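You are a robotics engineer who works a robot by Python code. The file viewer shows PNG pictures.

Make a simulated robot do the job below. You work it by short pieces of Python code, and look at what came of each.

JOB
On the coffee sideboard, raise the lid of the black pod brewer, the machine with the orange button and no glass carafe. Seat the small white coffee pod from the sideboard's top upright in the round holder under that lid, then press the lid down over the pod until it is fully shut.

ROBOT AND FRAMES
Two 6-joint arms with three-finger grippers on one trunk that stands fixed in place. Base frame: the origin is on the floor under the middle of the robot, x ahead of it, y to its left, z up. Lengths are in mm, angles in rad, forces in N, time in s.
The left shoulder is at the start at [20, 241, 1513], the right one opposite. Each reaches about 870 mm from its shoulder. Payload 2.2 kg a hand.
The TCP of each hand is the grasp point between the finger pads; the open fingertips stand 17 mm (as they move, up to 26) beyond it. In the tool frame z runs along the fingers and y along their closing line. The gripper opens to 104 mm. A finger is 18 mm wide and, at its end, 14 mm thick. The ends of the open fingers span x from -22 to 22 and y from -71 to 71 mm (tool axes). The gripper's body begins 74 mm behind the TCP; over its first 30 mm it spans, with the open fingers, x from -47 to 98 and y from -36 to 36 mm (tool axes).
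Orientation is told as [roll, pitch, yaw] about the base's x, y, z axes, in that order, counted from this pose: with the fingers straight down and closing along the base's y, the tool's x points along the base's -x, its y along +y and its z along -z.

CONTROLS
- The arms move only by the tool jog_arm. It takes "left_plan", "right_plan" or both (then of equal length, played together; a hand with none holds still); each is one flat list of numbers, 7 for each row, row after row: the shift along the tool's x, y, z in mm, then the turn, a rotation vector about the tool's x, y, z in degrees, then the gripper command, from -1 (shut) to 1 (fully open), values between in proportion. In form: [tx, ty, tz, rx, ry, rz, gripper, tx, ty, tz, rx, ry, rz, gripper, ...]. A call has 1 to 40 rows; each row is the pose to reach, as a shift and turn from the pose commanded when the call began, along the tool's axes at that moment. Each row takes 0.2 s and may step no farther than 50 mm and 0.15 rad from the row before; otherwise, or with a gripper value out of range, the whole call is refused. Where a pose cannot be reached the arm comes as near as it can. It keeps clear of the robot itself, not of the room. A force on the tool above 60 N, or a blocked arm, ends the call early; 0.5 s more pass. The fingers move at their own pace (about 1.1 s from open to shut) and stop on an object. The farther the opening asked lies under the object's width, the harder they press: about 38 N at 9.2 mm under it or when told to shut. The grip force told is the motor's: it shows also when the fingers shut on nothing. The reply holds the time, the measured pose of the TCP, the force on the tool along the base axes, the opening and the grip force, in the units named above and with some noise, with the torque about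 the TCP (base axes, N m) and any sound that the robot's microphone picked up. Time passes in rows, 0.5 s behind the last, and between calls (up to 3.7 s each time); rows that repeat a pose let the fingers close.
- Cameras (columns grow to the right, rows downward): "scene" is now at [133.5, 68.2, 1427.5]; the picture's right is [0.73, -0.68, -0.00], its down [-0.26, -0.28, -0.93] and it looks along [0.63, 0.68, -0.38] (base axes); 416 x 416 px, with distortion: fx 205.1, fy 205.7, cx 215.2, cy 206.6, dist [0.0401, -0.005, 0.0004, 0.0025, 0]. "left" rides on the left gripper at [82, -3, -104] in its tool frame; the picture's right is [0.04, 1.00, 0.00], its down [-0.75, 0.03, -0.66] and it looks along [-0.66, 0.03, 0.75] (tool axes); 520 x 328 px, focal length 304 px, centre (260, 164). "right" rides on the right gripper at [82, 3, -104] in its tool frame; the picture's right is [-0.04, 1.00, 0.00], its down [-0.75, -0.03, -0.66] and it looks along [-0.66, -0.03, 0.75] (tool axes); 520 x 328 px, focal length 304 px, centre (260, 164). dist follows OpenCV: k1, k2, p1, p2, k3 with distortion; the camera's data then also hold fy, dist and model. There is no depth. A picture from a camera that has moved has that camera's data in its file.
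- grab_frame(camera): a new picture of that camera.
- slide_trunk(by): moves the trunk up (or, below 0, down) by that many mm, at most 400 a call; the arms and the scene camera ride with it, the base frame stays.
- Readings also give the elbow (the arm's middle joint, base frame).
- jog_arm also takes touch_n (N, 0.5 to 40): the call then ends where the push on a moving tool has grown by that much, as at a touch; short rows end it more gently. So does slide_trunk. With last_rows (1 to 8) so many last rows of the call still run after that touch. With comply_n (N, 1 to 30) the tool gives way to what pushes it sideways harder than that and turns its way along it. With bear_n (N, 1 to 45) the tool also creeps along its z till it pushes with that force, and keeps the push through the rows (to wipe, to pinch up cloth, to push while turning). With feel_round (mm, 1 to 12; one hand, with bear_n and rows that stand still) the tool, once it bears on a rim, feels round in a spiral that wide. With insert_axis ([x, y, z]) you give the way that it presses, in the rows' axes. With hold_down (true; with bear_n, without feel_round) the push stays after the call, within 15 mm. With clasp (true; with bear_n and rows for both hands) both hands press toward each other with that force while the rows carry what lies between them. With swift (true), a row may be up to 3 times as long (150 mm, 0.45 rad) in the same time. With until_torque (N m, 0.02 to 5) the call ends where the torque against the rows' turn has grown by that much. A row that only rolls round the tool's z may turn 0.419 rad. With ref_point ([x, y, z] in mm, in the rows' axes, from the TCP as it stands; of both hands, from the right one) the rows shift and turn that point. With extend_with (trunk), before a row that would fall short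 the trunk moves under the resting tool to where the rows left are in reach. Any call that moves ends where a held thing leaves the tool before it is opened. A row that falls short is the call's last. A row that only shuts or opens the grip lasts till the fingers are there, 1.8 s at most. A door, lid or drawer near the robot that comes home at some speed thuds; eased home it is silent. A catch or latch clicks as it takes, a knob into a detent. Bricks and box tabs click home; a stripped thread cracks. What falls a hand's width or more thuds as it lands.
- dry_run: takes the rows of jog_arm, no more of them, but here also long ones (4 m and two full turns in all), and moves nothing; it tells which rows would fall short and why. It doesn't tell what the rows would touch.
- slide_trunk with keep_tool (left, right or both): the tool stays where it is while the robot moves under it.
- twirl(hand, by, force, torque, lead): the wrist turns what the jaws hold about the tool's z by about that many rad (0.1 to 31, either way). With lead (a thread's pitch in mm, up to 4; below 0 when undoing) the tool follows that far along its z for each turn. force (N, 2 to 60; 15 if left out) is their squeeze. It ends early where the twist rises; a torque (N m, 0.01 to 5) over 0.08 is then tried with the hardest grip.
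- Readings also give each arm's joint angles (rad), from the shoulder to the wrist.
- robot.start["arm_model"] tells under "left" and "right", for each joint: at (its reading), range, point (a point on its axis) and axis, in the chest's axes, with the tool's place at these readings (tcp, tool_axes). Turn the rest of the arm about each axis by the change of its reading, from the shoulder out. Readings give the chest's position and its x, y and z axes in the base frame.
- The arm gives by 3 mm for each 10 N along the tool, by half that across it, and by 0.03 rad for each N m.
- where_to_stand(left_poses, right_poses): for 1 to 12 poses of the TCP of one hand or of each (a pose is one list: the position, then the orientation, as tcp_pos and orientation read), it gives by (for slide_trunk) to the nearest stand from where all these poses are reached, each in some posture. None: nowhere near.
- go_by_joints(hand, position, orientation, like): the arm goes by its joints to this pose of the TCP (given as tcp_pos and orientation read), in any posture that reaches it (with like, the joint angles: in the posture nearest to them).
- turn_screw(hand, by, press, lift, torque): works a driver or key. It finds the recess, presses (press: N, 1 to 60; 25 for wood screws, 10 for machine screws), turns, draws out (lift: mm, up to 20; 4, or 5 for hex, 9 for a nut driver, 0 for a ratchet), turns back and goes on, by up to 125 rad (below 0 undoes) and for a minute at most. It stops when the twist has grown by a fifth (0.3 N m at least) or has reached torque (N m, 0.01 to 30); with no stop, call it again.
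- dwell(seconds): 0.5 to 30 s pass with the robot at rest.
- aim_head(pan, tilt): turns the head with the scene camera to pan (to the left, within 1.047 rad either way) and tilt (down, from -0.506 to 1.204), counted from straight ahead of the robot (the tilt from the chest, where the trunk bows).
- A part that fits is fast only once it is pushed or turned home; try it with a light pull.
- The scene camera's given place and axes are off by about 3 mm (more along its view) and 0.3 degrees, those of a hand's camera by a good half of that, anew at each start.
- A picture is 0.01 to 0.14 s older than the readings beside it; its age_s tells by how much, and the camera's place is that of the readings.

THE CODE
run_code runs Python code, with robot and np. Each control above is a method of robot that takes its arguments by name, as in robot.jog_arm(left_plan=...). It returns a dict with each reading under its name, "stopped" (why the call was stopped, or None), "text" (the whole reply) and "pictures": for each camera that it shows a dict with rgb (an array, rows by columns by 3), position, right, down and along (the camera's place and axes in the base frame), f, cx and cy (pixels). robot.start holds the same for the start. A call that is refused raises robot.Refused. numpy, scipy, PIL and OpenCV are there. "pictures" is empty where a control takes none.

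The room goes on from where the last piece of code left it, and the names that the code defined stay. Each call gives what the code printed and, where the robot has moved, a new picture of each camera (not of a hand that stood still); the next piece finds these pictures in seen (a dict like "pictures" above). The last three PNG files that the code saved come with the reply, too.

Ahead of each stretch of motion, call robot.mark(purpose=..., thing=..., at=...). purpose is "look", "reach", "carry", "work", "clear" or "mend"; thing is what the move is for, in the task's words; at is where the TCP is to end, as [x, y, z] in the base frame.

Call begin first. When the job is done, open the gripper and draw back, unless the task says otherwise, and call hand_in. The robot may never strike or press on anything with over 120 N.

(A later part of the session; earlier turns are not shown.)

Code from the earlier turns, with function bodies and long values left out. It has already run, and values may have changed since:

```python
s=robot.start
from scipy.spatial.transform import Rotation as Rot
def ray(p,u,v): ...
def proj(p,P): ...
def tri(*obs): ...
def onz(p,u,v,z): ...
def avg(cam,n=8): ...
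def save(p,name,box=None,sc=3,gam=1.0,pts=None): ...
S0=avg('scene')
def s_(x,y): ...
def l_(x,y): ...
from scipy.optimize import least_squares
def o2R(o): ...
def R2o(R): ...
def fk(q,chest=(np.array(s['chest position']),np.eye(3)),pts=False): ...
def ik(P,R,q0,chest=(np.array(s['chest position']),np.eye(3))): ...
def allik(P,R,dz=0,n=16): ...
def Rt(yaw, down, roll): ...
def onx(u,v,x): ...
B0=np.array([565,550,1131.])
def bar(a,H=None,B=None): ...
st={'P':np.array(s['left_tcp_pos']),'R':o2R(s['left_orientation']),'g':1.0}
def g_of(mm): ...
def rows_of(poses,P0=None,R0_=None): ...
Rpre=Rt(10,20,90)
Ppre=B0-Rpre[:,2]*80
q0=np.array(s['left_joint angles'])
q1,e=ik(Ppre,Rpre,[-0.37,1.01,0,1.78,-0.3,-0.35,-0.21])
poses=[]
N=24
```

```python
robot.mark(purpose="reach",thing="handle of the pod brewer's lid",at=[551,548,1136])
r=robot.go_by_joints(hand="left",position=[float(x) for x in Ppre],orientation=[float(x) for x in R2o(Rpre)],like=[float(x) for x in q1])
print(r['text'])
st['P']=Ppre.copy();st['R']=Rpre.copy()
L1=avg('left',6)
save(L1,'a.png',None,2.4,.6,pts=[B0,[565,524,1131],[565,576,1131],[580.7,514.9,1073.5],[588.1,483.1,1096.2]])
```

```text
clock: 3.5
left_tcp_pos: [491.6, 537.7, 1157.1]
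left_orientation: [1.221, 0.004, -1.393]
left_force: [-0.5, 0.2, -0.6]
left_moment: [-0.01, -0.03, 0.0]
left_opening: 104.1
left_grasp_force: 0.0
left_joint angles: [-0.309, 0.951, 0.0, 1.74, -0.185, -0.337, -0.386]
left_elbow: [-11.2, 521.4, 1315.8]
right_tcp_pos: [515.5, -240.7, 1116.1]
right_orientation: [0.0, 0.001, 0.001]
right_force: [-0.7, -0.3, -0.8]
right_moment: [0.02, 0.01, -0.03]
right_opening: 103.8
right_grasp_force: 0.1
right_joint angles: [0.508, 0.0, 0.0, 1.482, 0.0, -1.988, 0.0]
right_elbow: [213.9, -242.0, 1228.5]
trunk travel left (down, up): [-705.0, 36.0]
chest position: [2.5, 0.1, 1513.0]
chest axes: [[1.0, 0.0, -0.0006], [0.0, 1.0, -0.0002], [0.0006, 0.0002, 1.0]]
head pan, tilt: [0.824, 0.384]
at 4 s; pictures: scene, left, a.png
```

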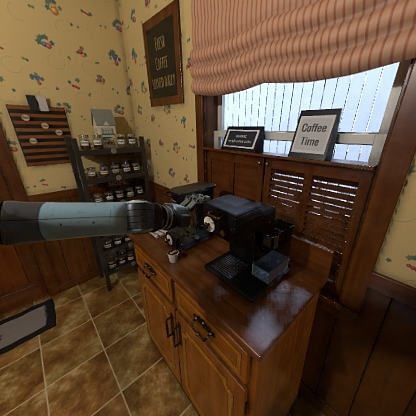

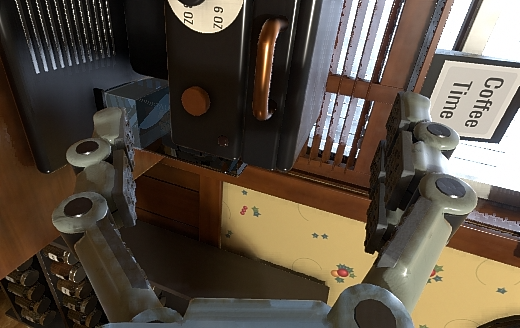

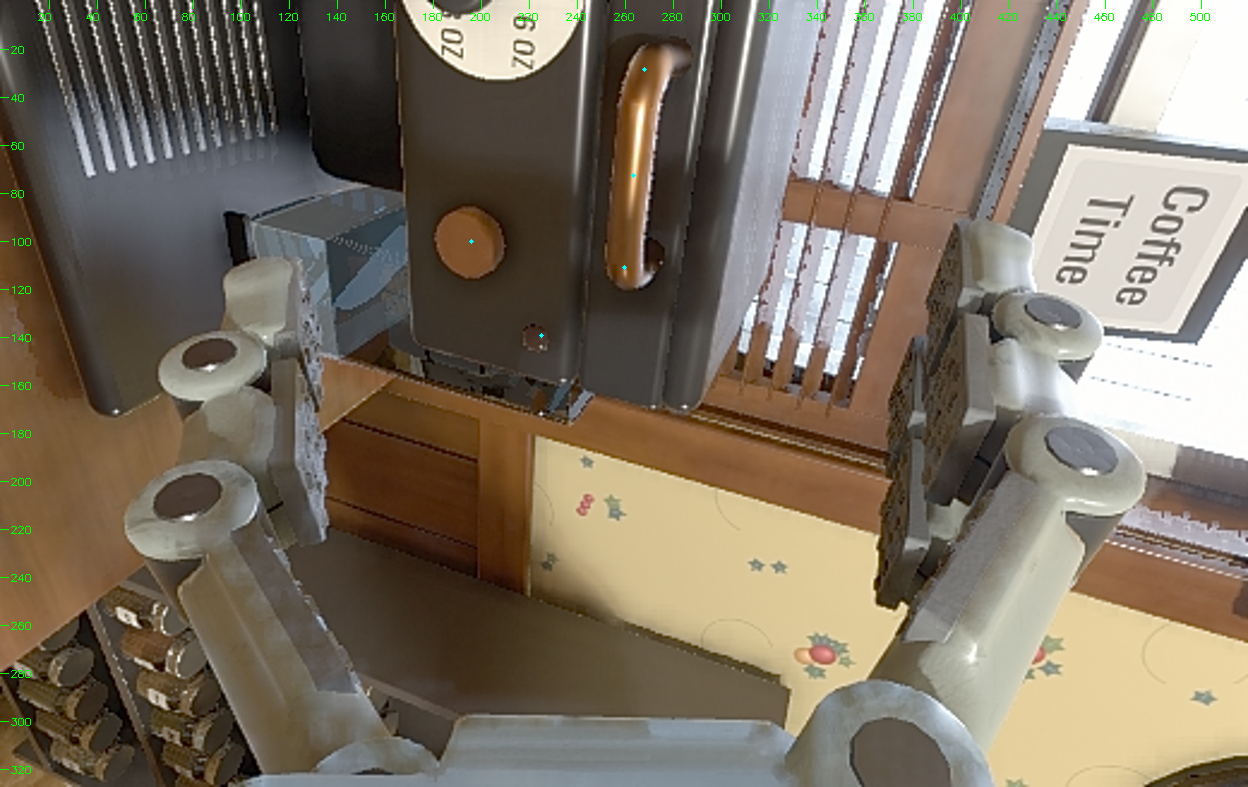

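```python
def m_(x,y): return (L1,x/2.4-.5,y/2.4-.5)
print('button',tri(s_(500,426),l_(305,480),m_(466,243)))
print('led',tri(s_(568,399),l_(218,531),m_(536,338)))
print('rootL',tri(l_(528,615),m_(677,58)),'rootR',tri(l_(352,612),m_(652,257)))
# bar: intersect planes through the bar line
def plane(a,b):
    o,d1=ray(*a);o,d2=ray(*b);n=np.cross(d1,d2);n/=np.linalg.norm(n);return n,n@o
n1,c1=plane(l_(400,543),l_(500,546));n2,c2=plane(m_(638,100),m_(627,240))
for y in (530,550,570):
    print(y,np.linalg.solve([[n1[0],n1[2]],[n2[0],n2[2]]],[c1-n1[1]*y,c2-n2[1]*y]))
print('seam FR',tri(l_(168,560),m_(578,385)),'mid FR',tri(l_(175,628),m_(657,407)),'top FR',tri(l_(188,658),m_(686,408)))
save(L1,'a.png',(200,0,350,190),6,.6)
save(S0,'b.png',(225,185,295,245),16,.5,pts=[[735,466,1110],[735,466,1120],[735,466,1140],[735,466,1152],[592,466,1110]])
```

```text
button (array([ 580.6,  514.8, 1072.8]), [0.9, 1.5, 1.3])
led (array([ 587.7,  482.9, 1095.7]), [0.7, 0.7, 1.3])
rootL (array([ 589.4,  577.7, 1132.9]), [1.0, 1.0]) rootR (array([ 589.7,  520.9, 1133.1]), [1.6, 1.6])
530 [ 564.92906906 1131.08117162]
550 [ 565.19762853 1130.50766268]
570 [ 565.466188   1129.93415373]
seam FR (array([ 590.6,  465.6, 1110.1]), [0.2, 0.2]) mid FR (array([ 593.4,  464.7, 1140.3]), [1.0, 1.0]) top FR (array([ 595.5,  467.3, 1151. ]), [2.2, 2.2])
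at 4 s; pictures: a.png, b.png
```

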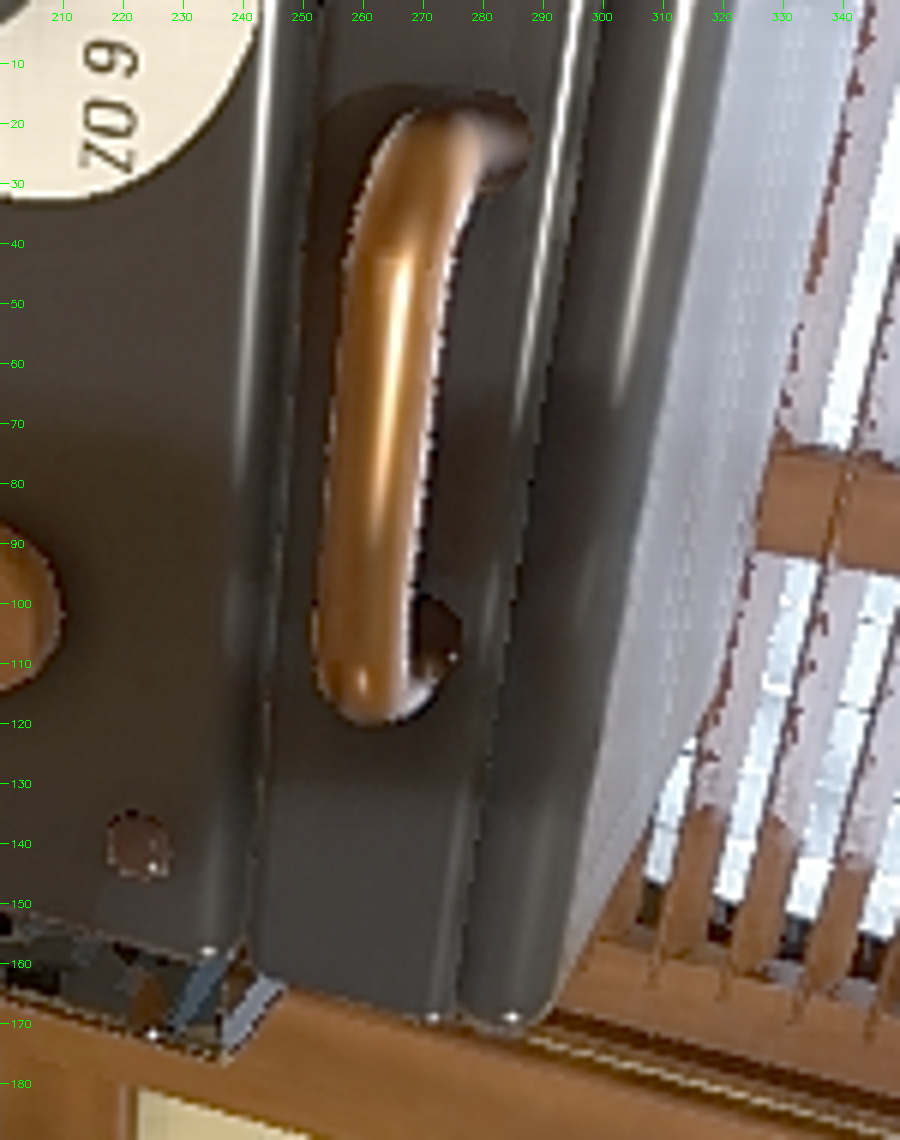

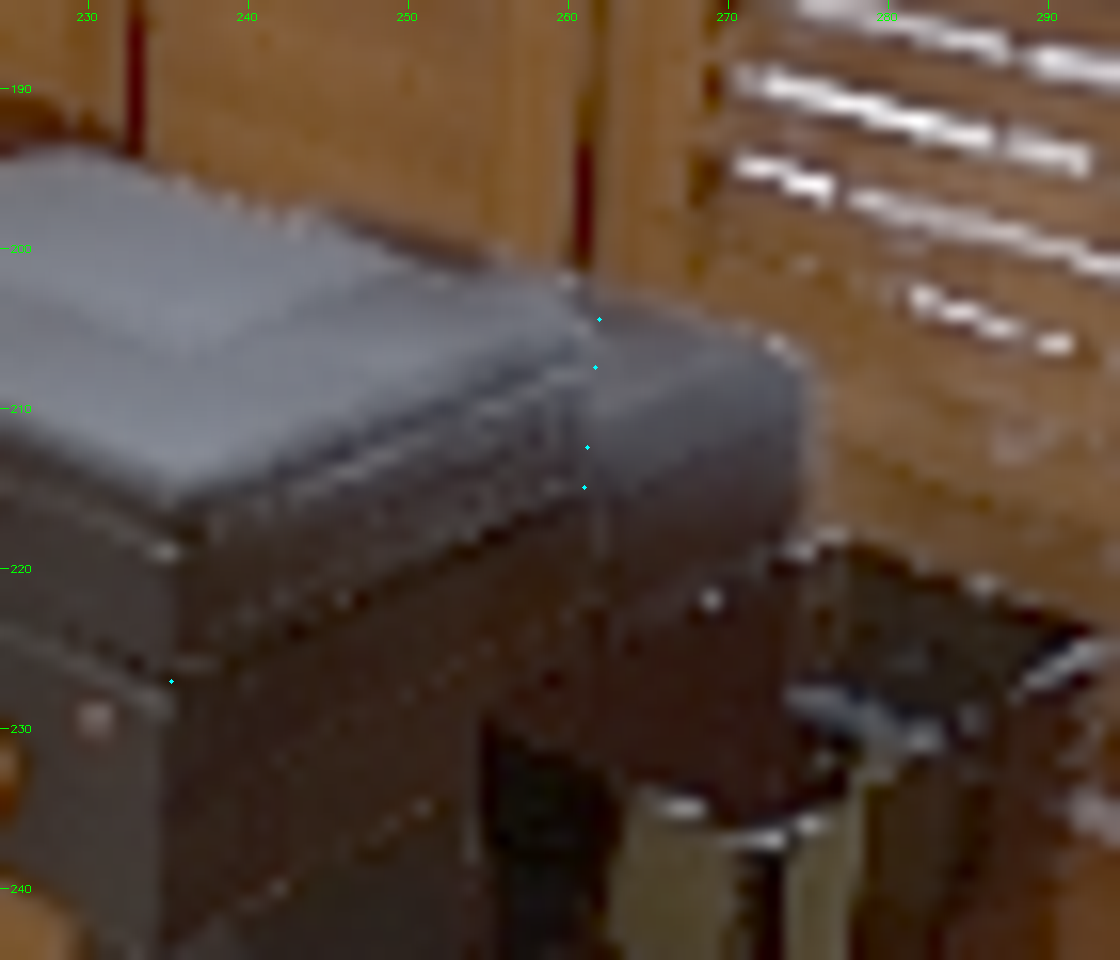

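```python
B0=np.array([565.2,549.,1130.9])
from scipy.spatial.transform import Slerp
def seg(P0,Ra,g0,P1,Rb,g1,n,ease=True,gfrac=1.0):
    sl=Slerp([0,1],Rot.from_matrix([Ra,Rb]));out=[]
    for i in range(1,n+1):
        u=i/n;t=u*u*(3-2*u) if ease else u
        out.append((np.array(P0)+(np.array(P1)-P0)*t,sl(t).as_matrix(),g0+(g1-g0)*min(1,u/gfrac)))
    return out
def short(r):
    print('stopped',r['stopped'],'| t',r['clock'],'tcp',r['left_tcp_pos'],'ori',r['left_orientation'],'F',r['left_force'],'M',r['left_moment'],'open',r['left_opening'],'grip',r['left_grasp_force'],'q',r['left_joint angles'],'chest',r['chest position'])
    for l in r['text'].split('\n'):
        if not l.startswith(('left_','right_','clock','trunk','chest','head')): print('   >',l)
def play(poses,**k):
    r=robot.jog_arm(left_plan=rows_of(poses),**k)
    if r['stopped'] is None: st['P'],st['R'],st['g']=np.array(poses[-1][0]),poses[-1][1],poses[-1][2]
    else: st['P'],st['R']=np.array(r['left_tcp_pos']),o2R(r['left_orientation'])
    short(r);print('   cmd',st['P'].round(1));return r
r=play(seg(st['P'],st['R'],1,B0-Rpre[:,2]*33,Rpre,g_of(28),5,gfrac=.6))
L2=avg('left',4)
save(L2,'a.png',(140,20,400,300),4,.6,pts=[B0,[565,524,1131],[565,576,1131],[580.7,514.9,1073.5]])
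```

```text
stopped None | t 5.0 tcp [534.9, 543.1, 1140.8] ori [1.219, 0.003, -1.393] F [0.2, -0.1, 0.0] M [0.01, 0.0, 0.02] open 27.6 grip 0.1 q [-0.099, 0.789, 0.0, 1.564, 0.206, -0.297, -0.949] chest [2.4, 0.1, 1513.0]
   > left joints allow a turn about the tool's z of: [1.92, -3.84]
   cmd [ 534.7  543.6 1142.2]
at 5 s; pictures: scene, left, a.png
```

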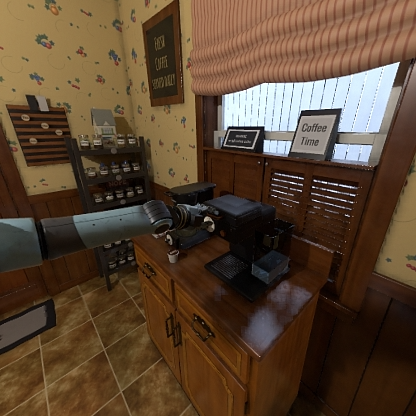

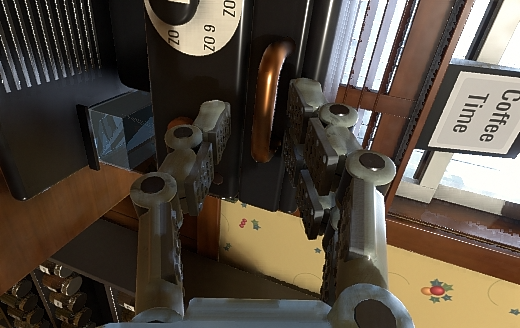

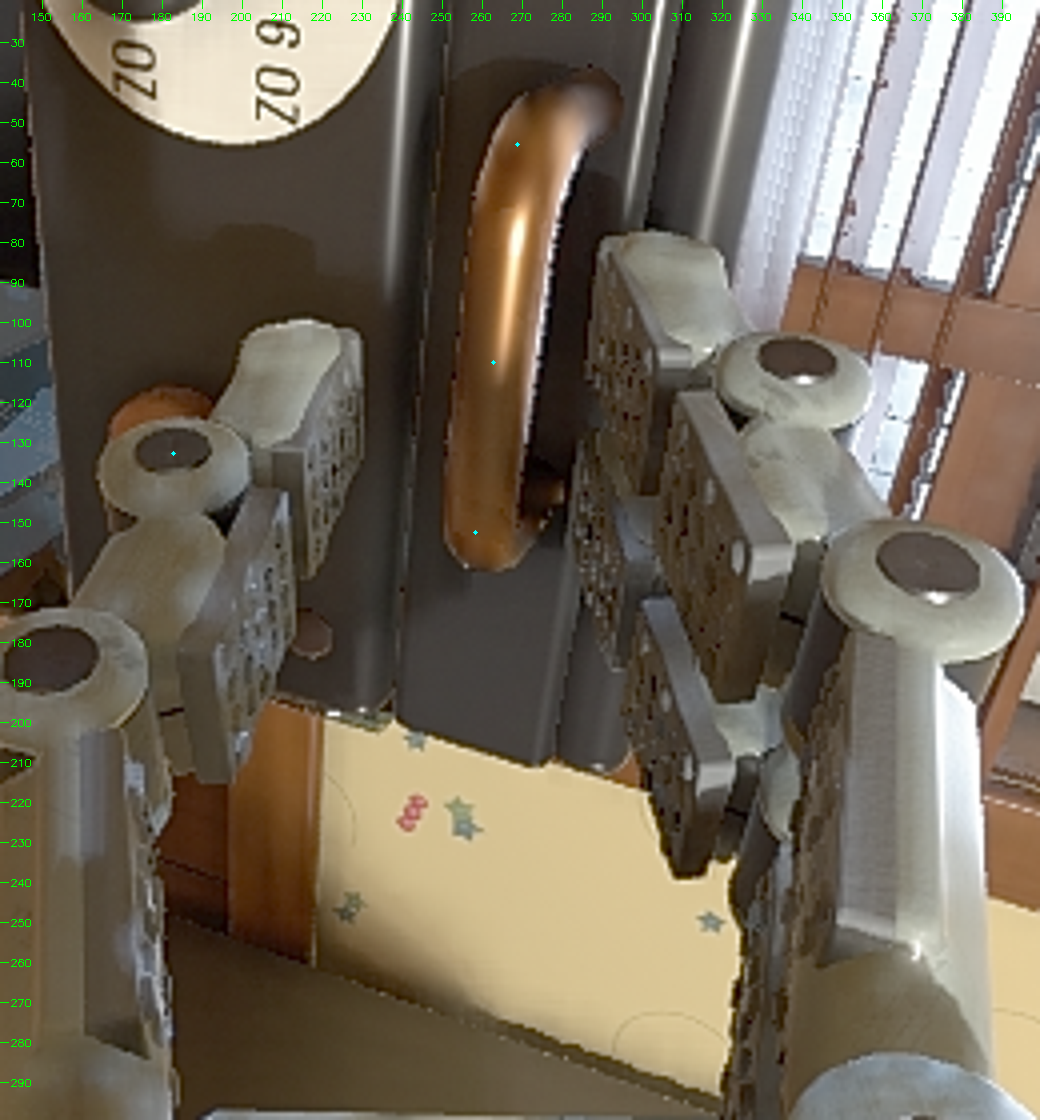

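```python
def c_(x,y): return (140+x/4-.5,20+y/4-.5)
for nm,(x,y) in {'tip in':(358,332),'tip top':(305,321),'tip out':(248,340),'j1 c':(172,452),'j1 out':(99,475),'pad1 end':(303,448),'pad2 st':(277,493),'pad2 end':(212,655),'j2 c':(52,660)}.items(): print(nm,onx(*c_(x,y),9))
for nm,(x,y) in {'tip in':(603,238),'tip top':(660,232),'tip out':(718,255),'j1 c':(797,358),'j1 out':(872,385),'pad1 end':(657,350),'pad2 st':(683,395),'pad2 end':(750,548),'j2 c':(927,563)}.items(): print(nm,onx(*c_(x,y),22))
```

```text
tip in [  9.  -15.4  24.2]
tip top [  9.  -22.   26.3]
tip out [  9.  -28.   21.3]
j1 c [  9.  -32.3  -1.6]
j1 out [  9.  -38.7  -6. ]
pad1 end [  9.  -19.1  -0.1]
pad2 st [  9.  -20.8  -7.9]
pad2 end [  9.  -23.2 -30.8]
j2 c [  9.  -36.3 -32. ]
tip in [22.  12.4 24.3]
tip top [22.  19.1 26.5]
tip out [22.  25.  21.2]
j1 c [22.  29.6 -0.5]
j1 out [22.  35.9 -4.9]
pad1 end [22.  16.   0.1]
pad2 st [22.  17.6 -7.9]
pad2 end [ 22.   20.2 -30. ]
j2 c [ 22.   33.9 -31.1]
at 5 s; pictures: none, as the robot has not moved
```

```python
Pg=B0-Rpre[:,2]*15.5+np.array([0,0,1.5])
ps=seg(st['P'],st['R'],st['g'],Pg,Rpre,g_of(22),3)
ps+=[(Pg,Rpre,g_of(2))]*2
r=play(ps)
L3=avg('left',3)
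save(L3,'a.png',(140,20,400,300),4,.6,pts=[B0,[565,524,1131],[565,576,1131],[580.7,514.9,1073.5]])
```

```text
stopped None | t 6.8 tcp [552.2, 545.7, 1138.2] ori [1.228, 0.02, -1.405] F [1.9, -1.3, 2.8] M [0.58, -0.14, -0.25] open 8.0 grip 37.2 q [-0.028, 0.744, 0.0, 1.491, 0.323, -0.281, -1.141] chest [0.5, 0.5, 1513.3]
   > left joints allow a turn about the tool's z of: [1.745, -4.014]
   cmd [ 550.9  546.5 1137.7]
at 7 s; pictures: scene, left, a.png
```

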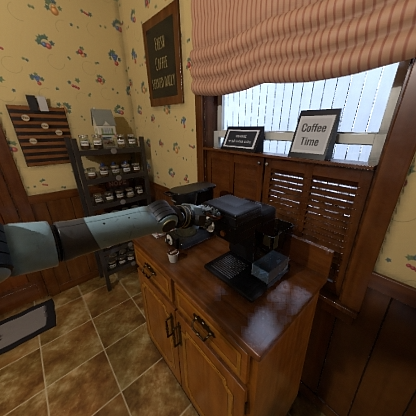

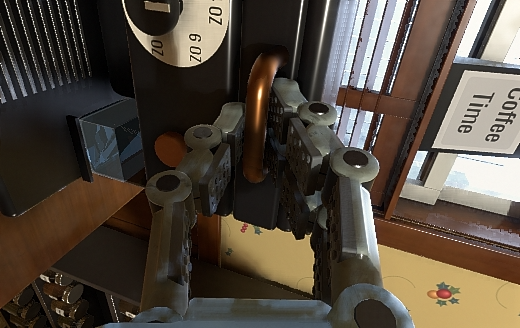

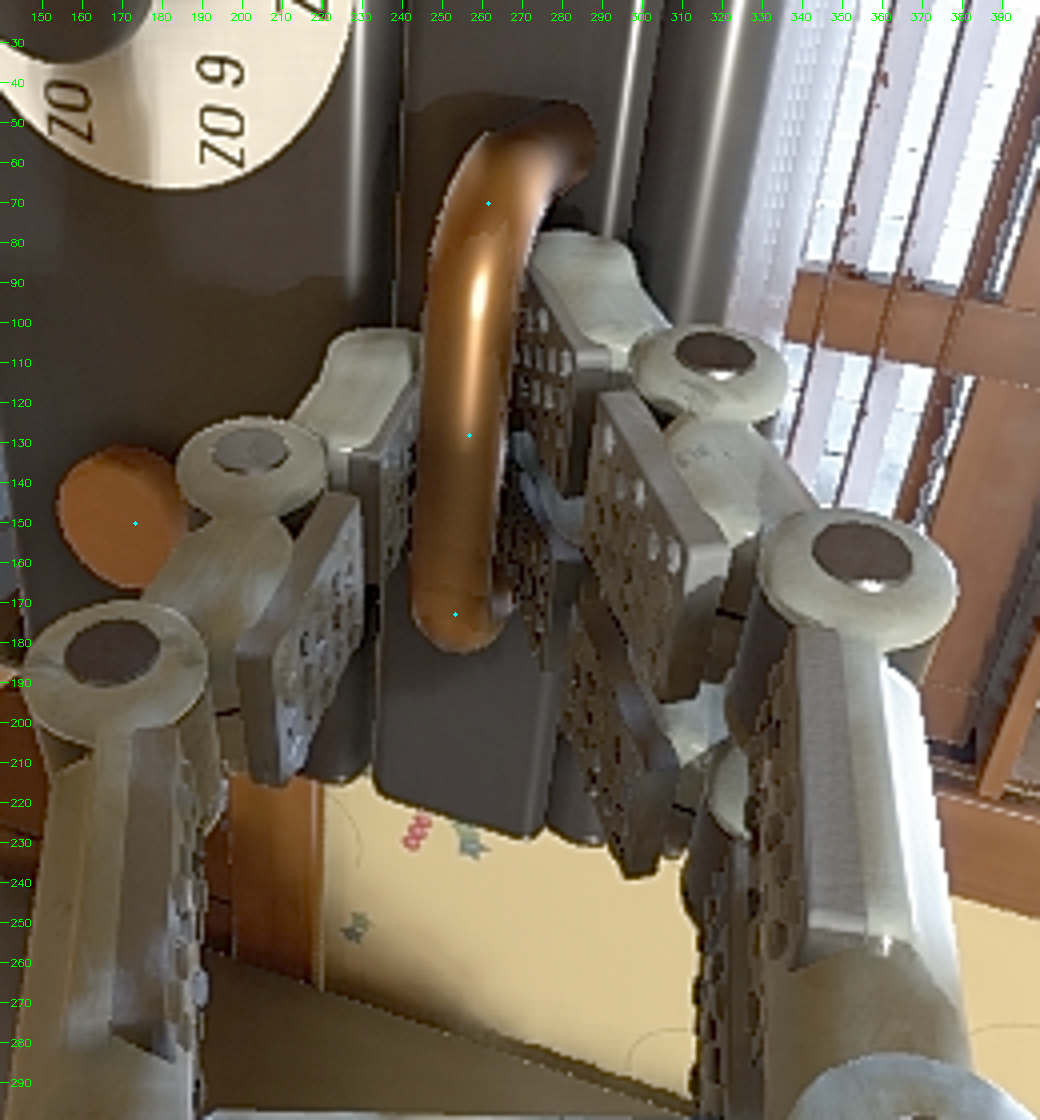

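```python
def Rh(pitch,yaw=10): return Rot.from_euler('y',pitch,degrees=True).as_matrix()@Rt(yaw,0,90)
H=np.array([735,549,1114.])
off=np.array([0,0,1.0])
def lidpose(a,g=None,yaw=10):
    R=Rh(20+max(0,a-30)*20/75,yaw);return (bar(a)+off-R[:,2]*15.0,R,st['g'] if g is None else g)
robot.mark(purpose="work",thing="raise the lid of the pod brewer",at=[float(x) for x in lidpose(100)[0].round()])
r=play([lidpose(a) for a in (1.5,4,7,11,15,18)],touch_n=25)
L4=avg('left',3)
save(L4,'a.png',None,2.4,.6,pts=[bar(18),[580.7,514.9,1073.5],[587.7,482.9,1095.7]])
```

```text
stopped None | t 9.5 tcp [560.7, 545.0, 1189.0] ori [1.233, 0.068, -1.401] F [-11.9, -3.1, 1.5] M [0.21, -0.09, 0.09] open 5.2 grip 36.5 q [-0.012, 0.815, 0.0, 1.595, 0.288, -0.401, -1.079] chest [-1.2, 0.6, 1513.0]
   > left joints allow a turn about the tool's z of: [1.745, -4.014]
   cmd [ 564.9  546.4 1188.6]
at 9 s; pictures: scene, left, a.png
```

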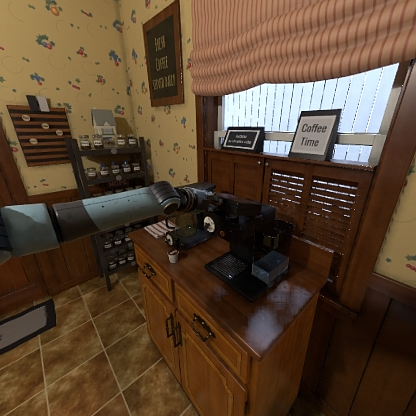

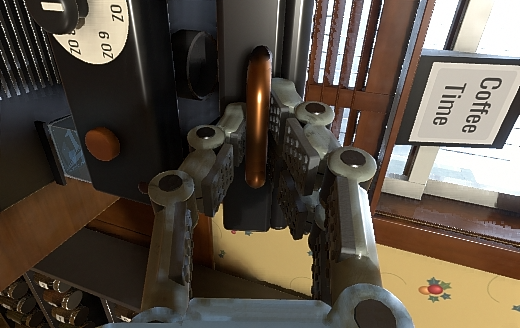

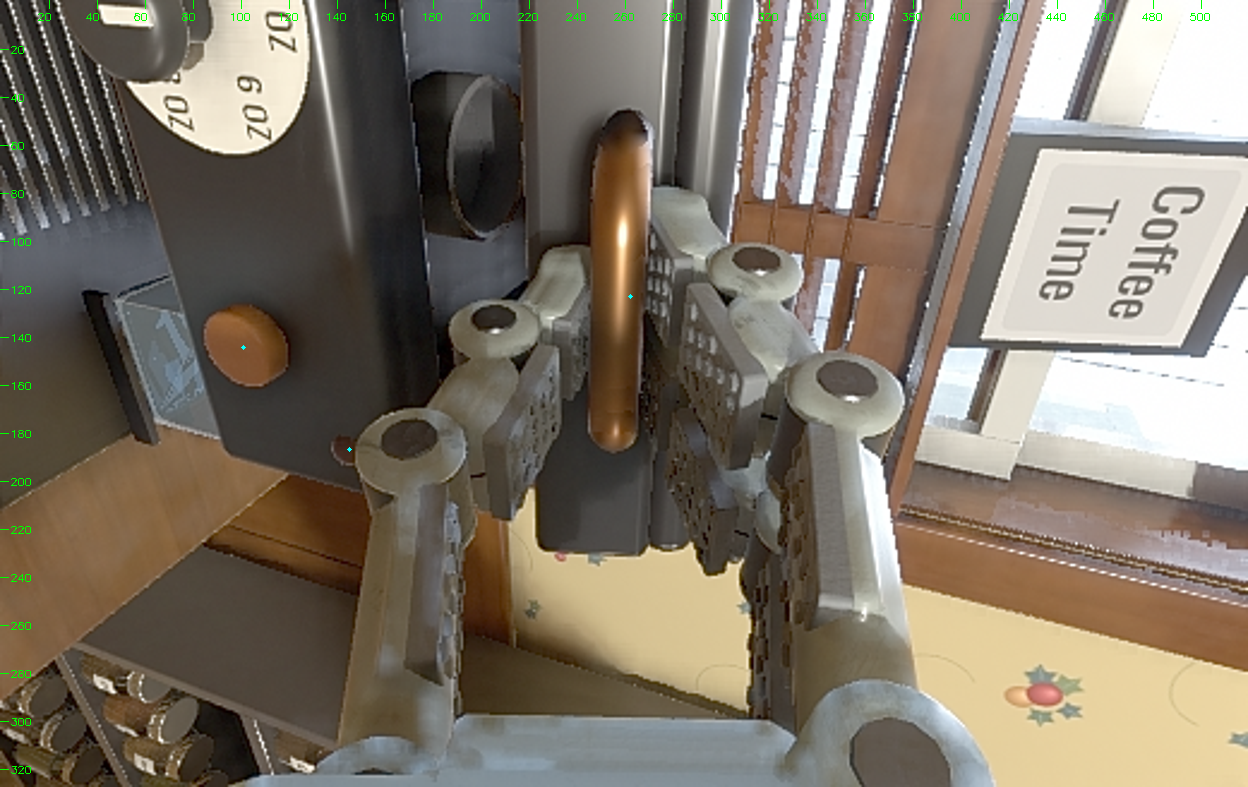

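```python
def ony(p,u,v,y):
    o,d=ray(p,u,v);return (o+d*(y-o[1])/d[1]).round(1)
for p,uv in [(L1,(261.5,119.7)),(L2,(260,162.3)),(L3,(253.5,182.7)),(L4,(254.8,187.6))]: print(ony(p,*uv,518.5))
save(L3,'a.png',(200,150,320,250),9,.5)
save(L4,'b.png',(200,150,320,250),9,.5)
S4=avg('scene',8)
save(S4,'c.png',(215,175,285,235),16,.5,pts=[[735,466,1110],[735,466,1120],[735,466,1140],[735,466,1152],[592,466,1110]])
```

```text
[ 564.3  518.5 1133.2]
[ 564.5  518.5 1132.8]
[ 564.7  518.5 1131.7]
[ 567.6  518.5 1183.5]
at 9 s; pictures: a.png, b.png, c.png
```

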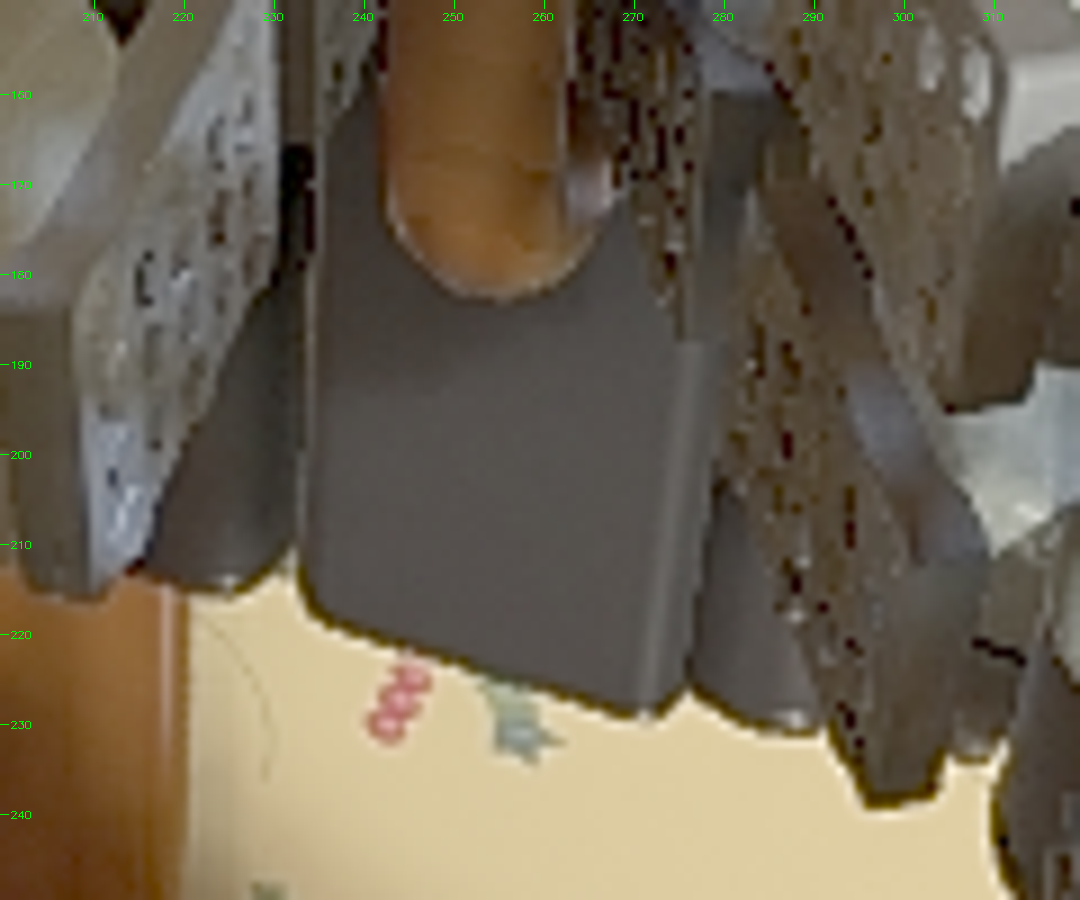

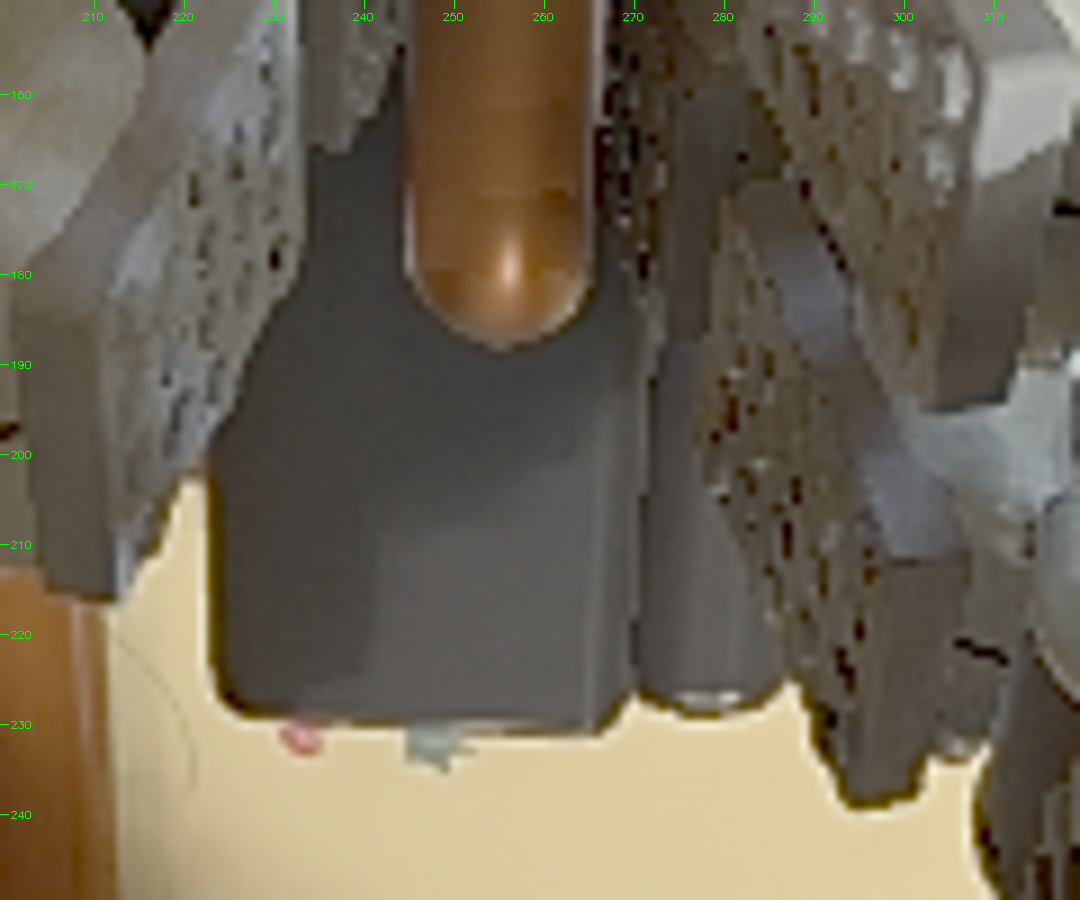

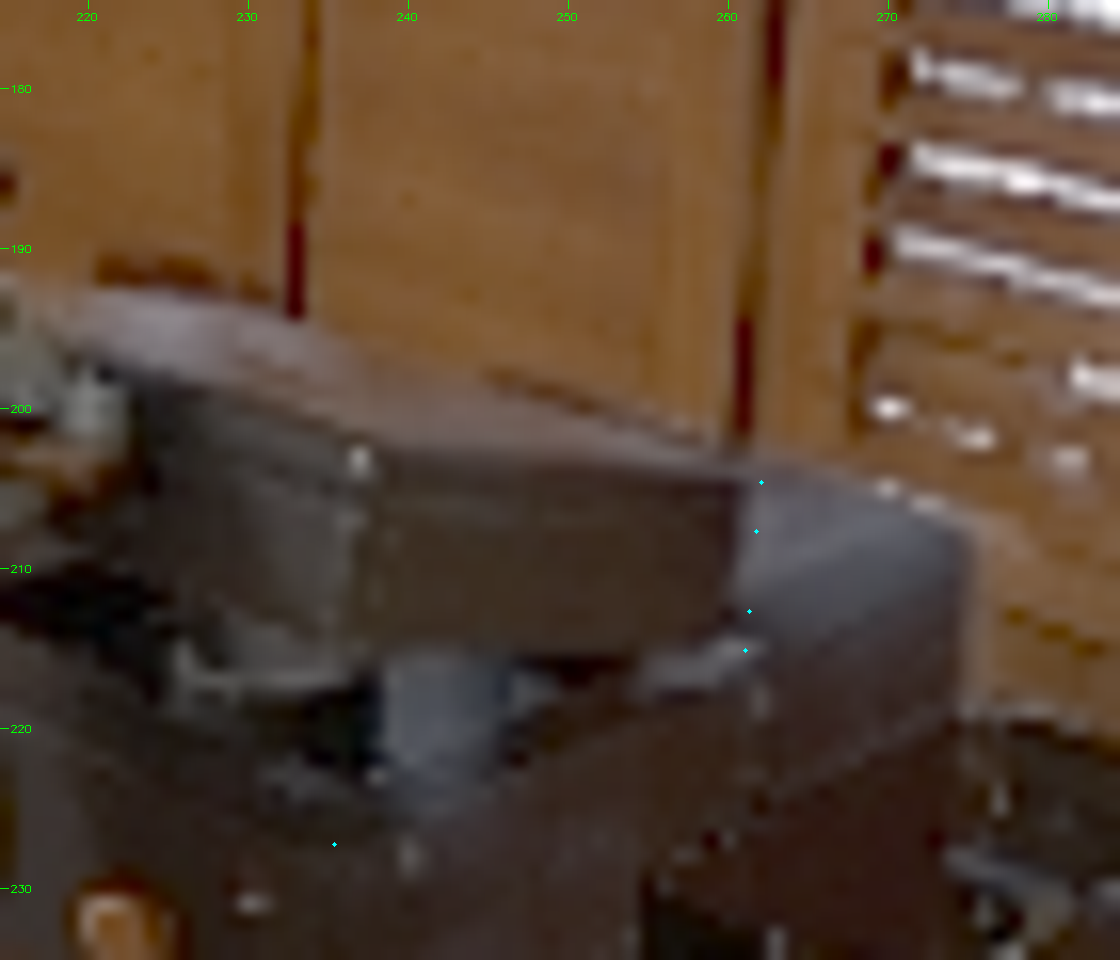

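```python
a1,a2=ony(L3,236,219,466),ony(L3,270,229,466);b1,b2=ony(L4,226,229.3,466),ony(L4,266,231.3,466)
print(a1,a2,b1,b2,np.degrees(np.arctan2(*(a2-a1)[[0,2]])),np.degrees(np.arctan2(*(b2-b1)[[0,2]])))
H=np.array([732,549,1147.5])
off=np.array([0,-1.5,1.0])
def lidpose(a,g=None,yaw=10):
    R=Rh(20+max(0,a-20)*22/80,yaw);return (bar(a)+off-R[:,2]*10.5,R,st['g'] if g is None else g)
print(lidpose(18)[0])
r=play([lidpose(a) for a in (20,25,32,40,48,56,62,65)])
L5=avg('left',3)
save(L5,'a.png',None,2.4,.6,pts=[bar(65),[580.7,514.9,1073.5],[587.7,482.9,1095.7]])
```

```text
[ 590.   466.  1113.2] [ 590.2  466.  1137.9] [ 586.   466.  1157.8] [ 593.8  466.  1183.2] 0.4639232986261919 17.071021291318942
[ 558.5172169   545.67669413 1187.79314942]
stopped None | t 11.5 tcp [638.7, 544.6, 1297.1] ori [1.009, 0.104, -1.433] F [1.3, -2.2, -2.2] M [0.46, 0.02, -0.3] open 4.0 grip 34.9 q [0.482, 0.737, 0.0, 1.492, 0.564, -0.991, -1.536] chest [1.4, 0.9, 1512.6]
   > left joints allow a turn about the tool's z of: [1.396, -4.538]
   cmd [ 637.7  545.7 1298.2]
at 12 s; pictures: scene, left, a.png
```

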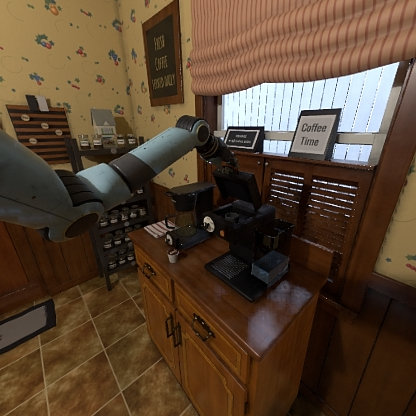

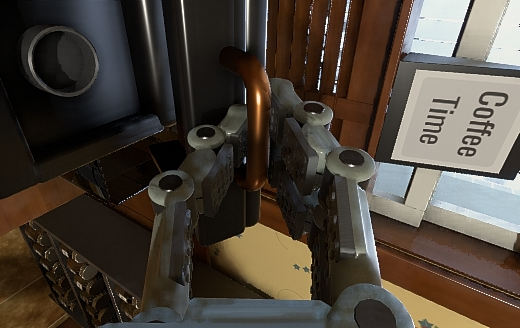

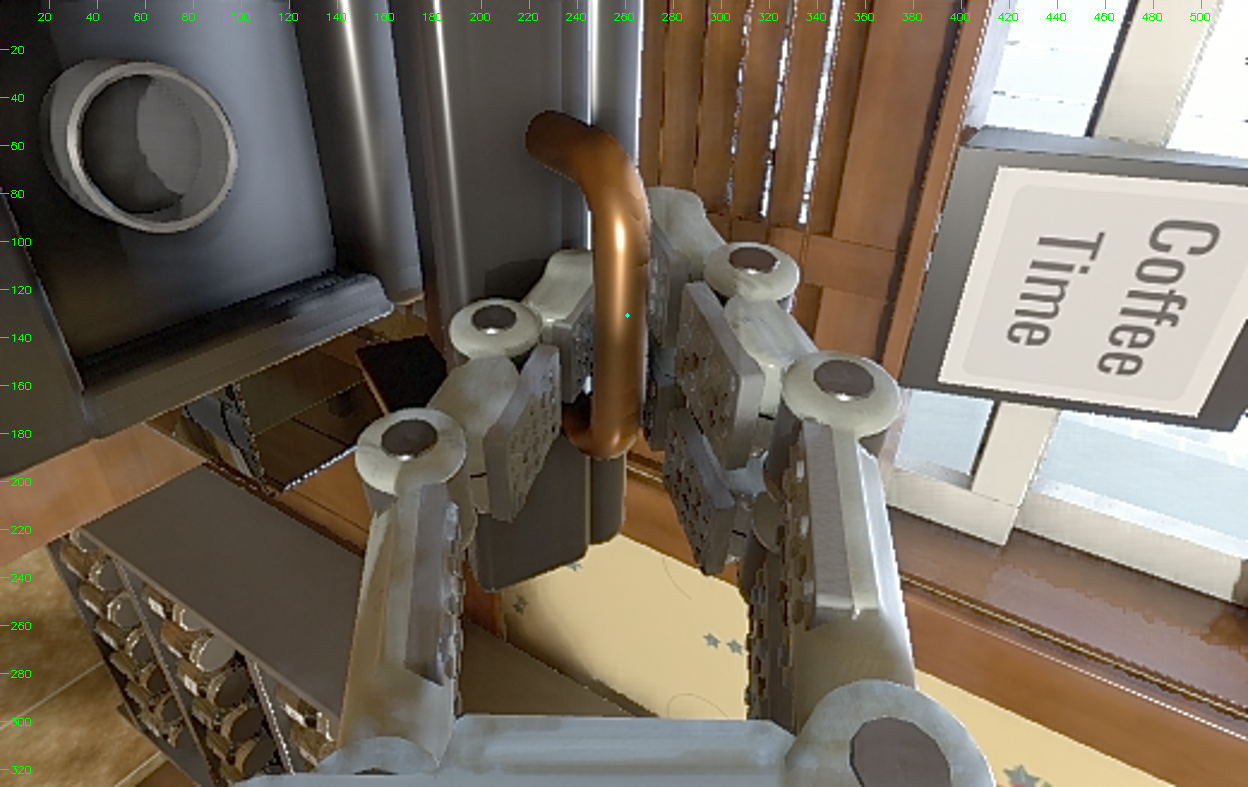

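```python
def lp2(a): return lidpose(a,yaw=10+max(0,a-80)*.2)
print(robot.dry_run(left_plan=rows_of([lp2(a) for a in range(70,121,5)]))['text'])
save(L5,'a.png',(0,0,190,200),6,.5)
save(L4,'b.png',(150,10,240,120),9,.5)
S5=avg('scene',8)
save(S5,'c.png',(195,150,285,240),12,.5)
```

```text
left hand would fall short: row 10, 11 (row 10: the arm is stretched; short by 4.0 mm and 0.0 rad; no clear posture reaches the last pose from here; with extend_with the robot looks for a place from which the rows are in reach)
at 12 s; pictures: scene, a.png, b.png, c.png
```

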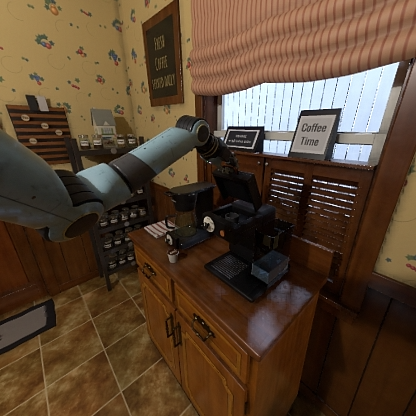

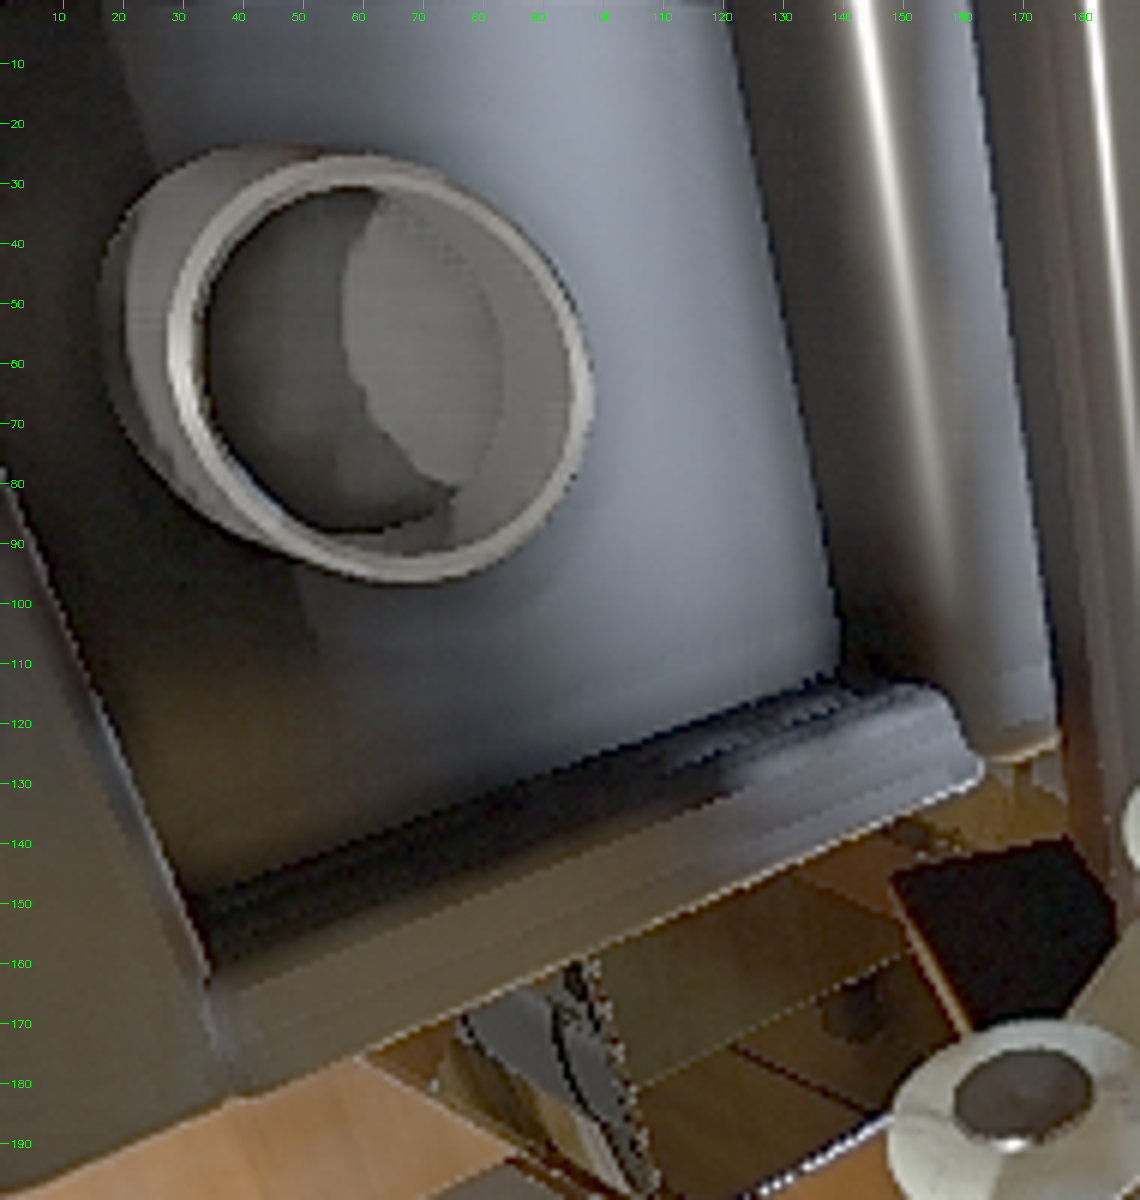

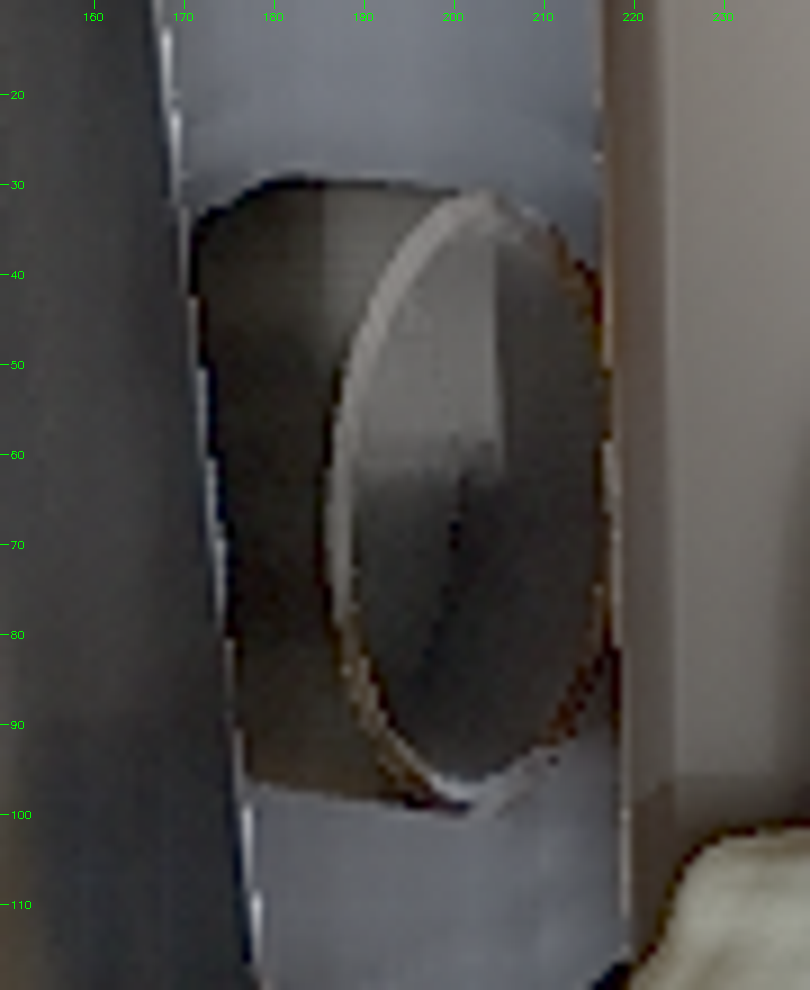

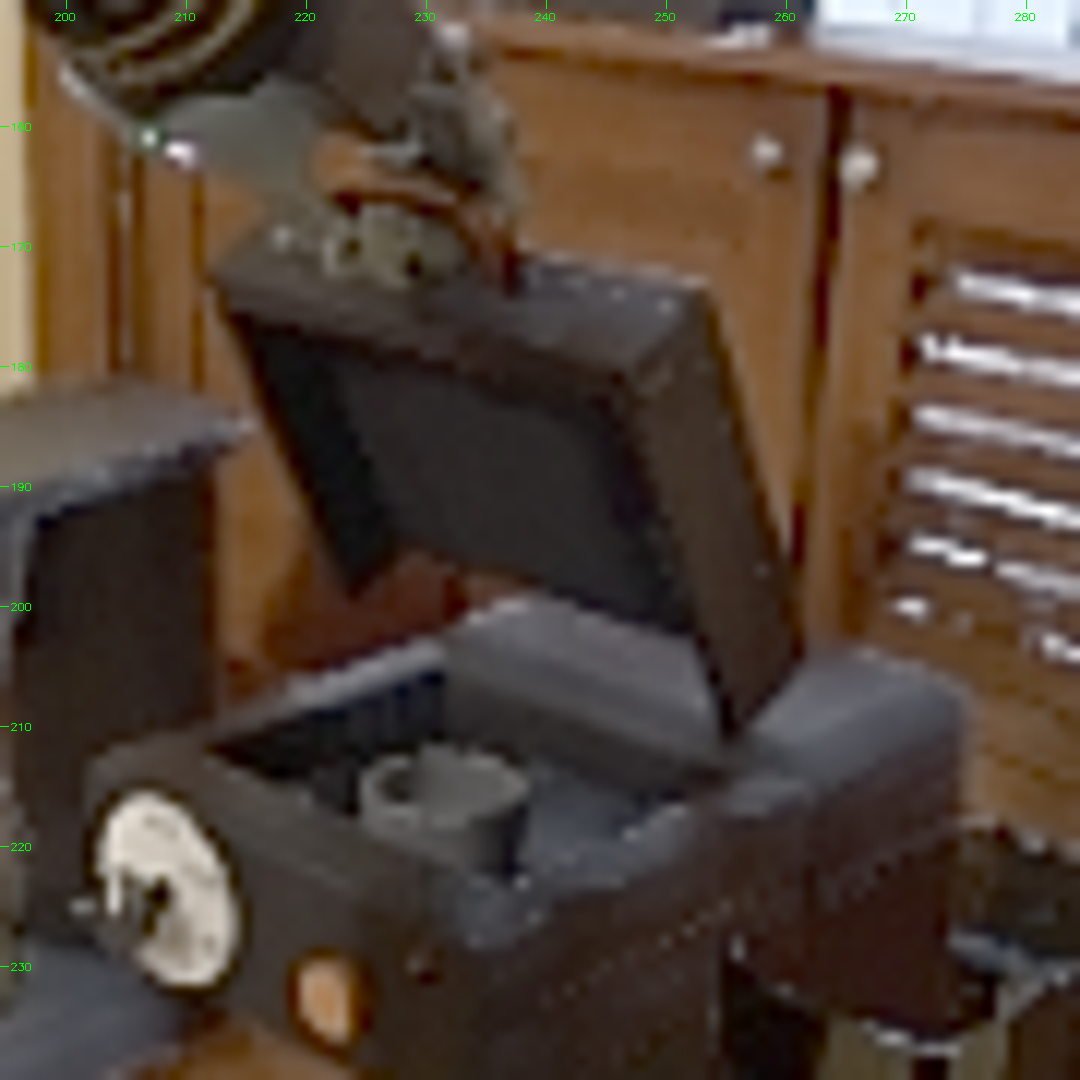

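```python
def P5(x,y): return (L5,x/6-.5,y/6-.5)
def P4(x,y): return (L4,150+x/9-.5,10+y/9-.5)
outer=[P5(*a) for a in [(167,345),(340,153),(594,395),(405,584),(205,220),(500,215),(540,530),(235,505)]]+[P4(*a) for a in [(328,530),(480,190),(470,812),(370,295),(355,715)]]
def fitc(obs,x0,fixz=None):
    def f(x):
        z=x[2] if fixz is None else fixz;res=[]
        for p,u,v in obs:
            th=np.linspace(0,2*np.pi,1440);c=np.stack([x[0]+x[3]*np.cos(th),x[1]+x[3]*np.sin(th),z+0*th],1)
            o,d=ray(p,u,v);q=o+d*(z-o[2])/d[2]
            rr=q[:2]-x[:2];n=np.linalg.norm(rr);t=np.array([-rr[1],rr[0],0])/n
            m=np.cross(t,d);m/=np.linalg.norm(m)
            res.append((n-x[3])*abs(m[:2]@rr/n))
        return res
    r=least_squares(f,x0);return r.x.round(1),np.round(r.fun,1)
fo=fitc(outer,[655,550,1110,27]);print(fo)
inner=[P5(*a) for a in [(194,350),(345,185),(571,395),(400,556),(230,240),(480,235),(520,510),(255,485)]]
print(fitc(inner,fo[0],fixz=fo[0][2]))
r=play([lp2(a) for a in (69,75,81,87,92,97,102,106,110)],touch_n=6)
L6=avg('left',3)
save(L6,'a.png',None,2.4,.6)
S6=avg('scene',6)
save(S6,'c.png',(195,140,295,240),10,.5)
```

```text
(array([ 662. ,  550.4, 1106. ,   25.8]), array([-0.2,  0.4,  0.2,  0.4,  0.3, -0.5,  0.3, -0.1, -0.2, -0.1, -0.6,
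        0. ,  0.1]))
(array([ 661.6,  550.4, -295.8,   22.4]), array([ 0.1,  0.2,  0.5,  0. ,  0.3, -0.7,  0. , -0.4]))
stopped stopped in row 7 (left hand): the held thing left the tool; the commanded pose is now the measured one | t 16.0 tcp [737.6, 545.3, 1321.3] ori [0.856, 0.159, -1.389] F [-0.2, 0.1, -0.4] M [0.02, -0.03, 0.01] open 1.2 grip 36.7 q [0.991, 0.469, 0.0, 0.913, 0.255, -1.073, -1.763] chest [1.2, 1.3, 1512.7]
   > left joints allow a turn about the tool's z of: [1.222, -4.712]
   > stopped in row 7 (left hand): the held thing left the tool; the commanded pose is now the measured one
   cmd [ 737.6  545.3 1321.3]
at 16 s; pictures: scene, left, a.png, c.png
```

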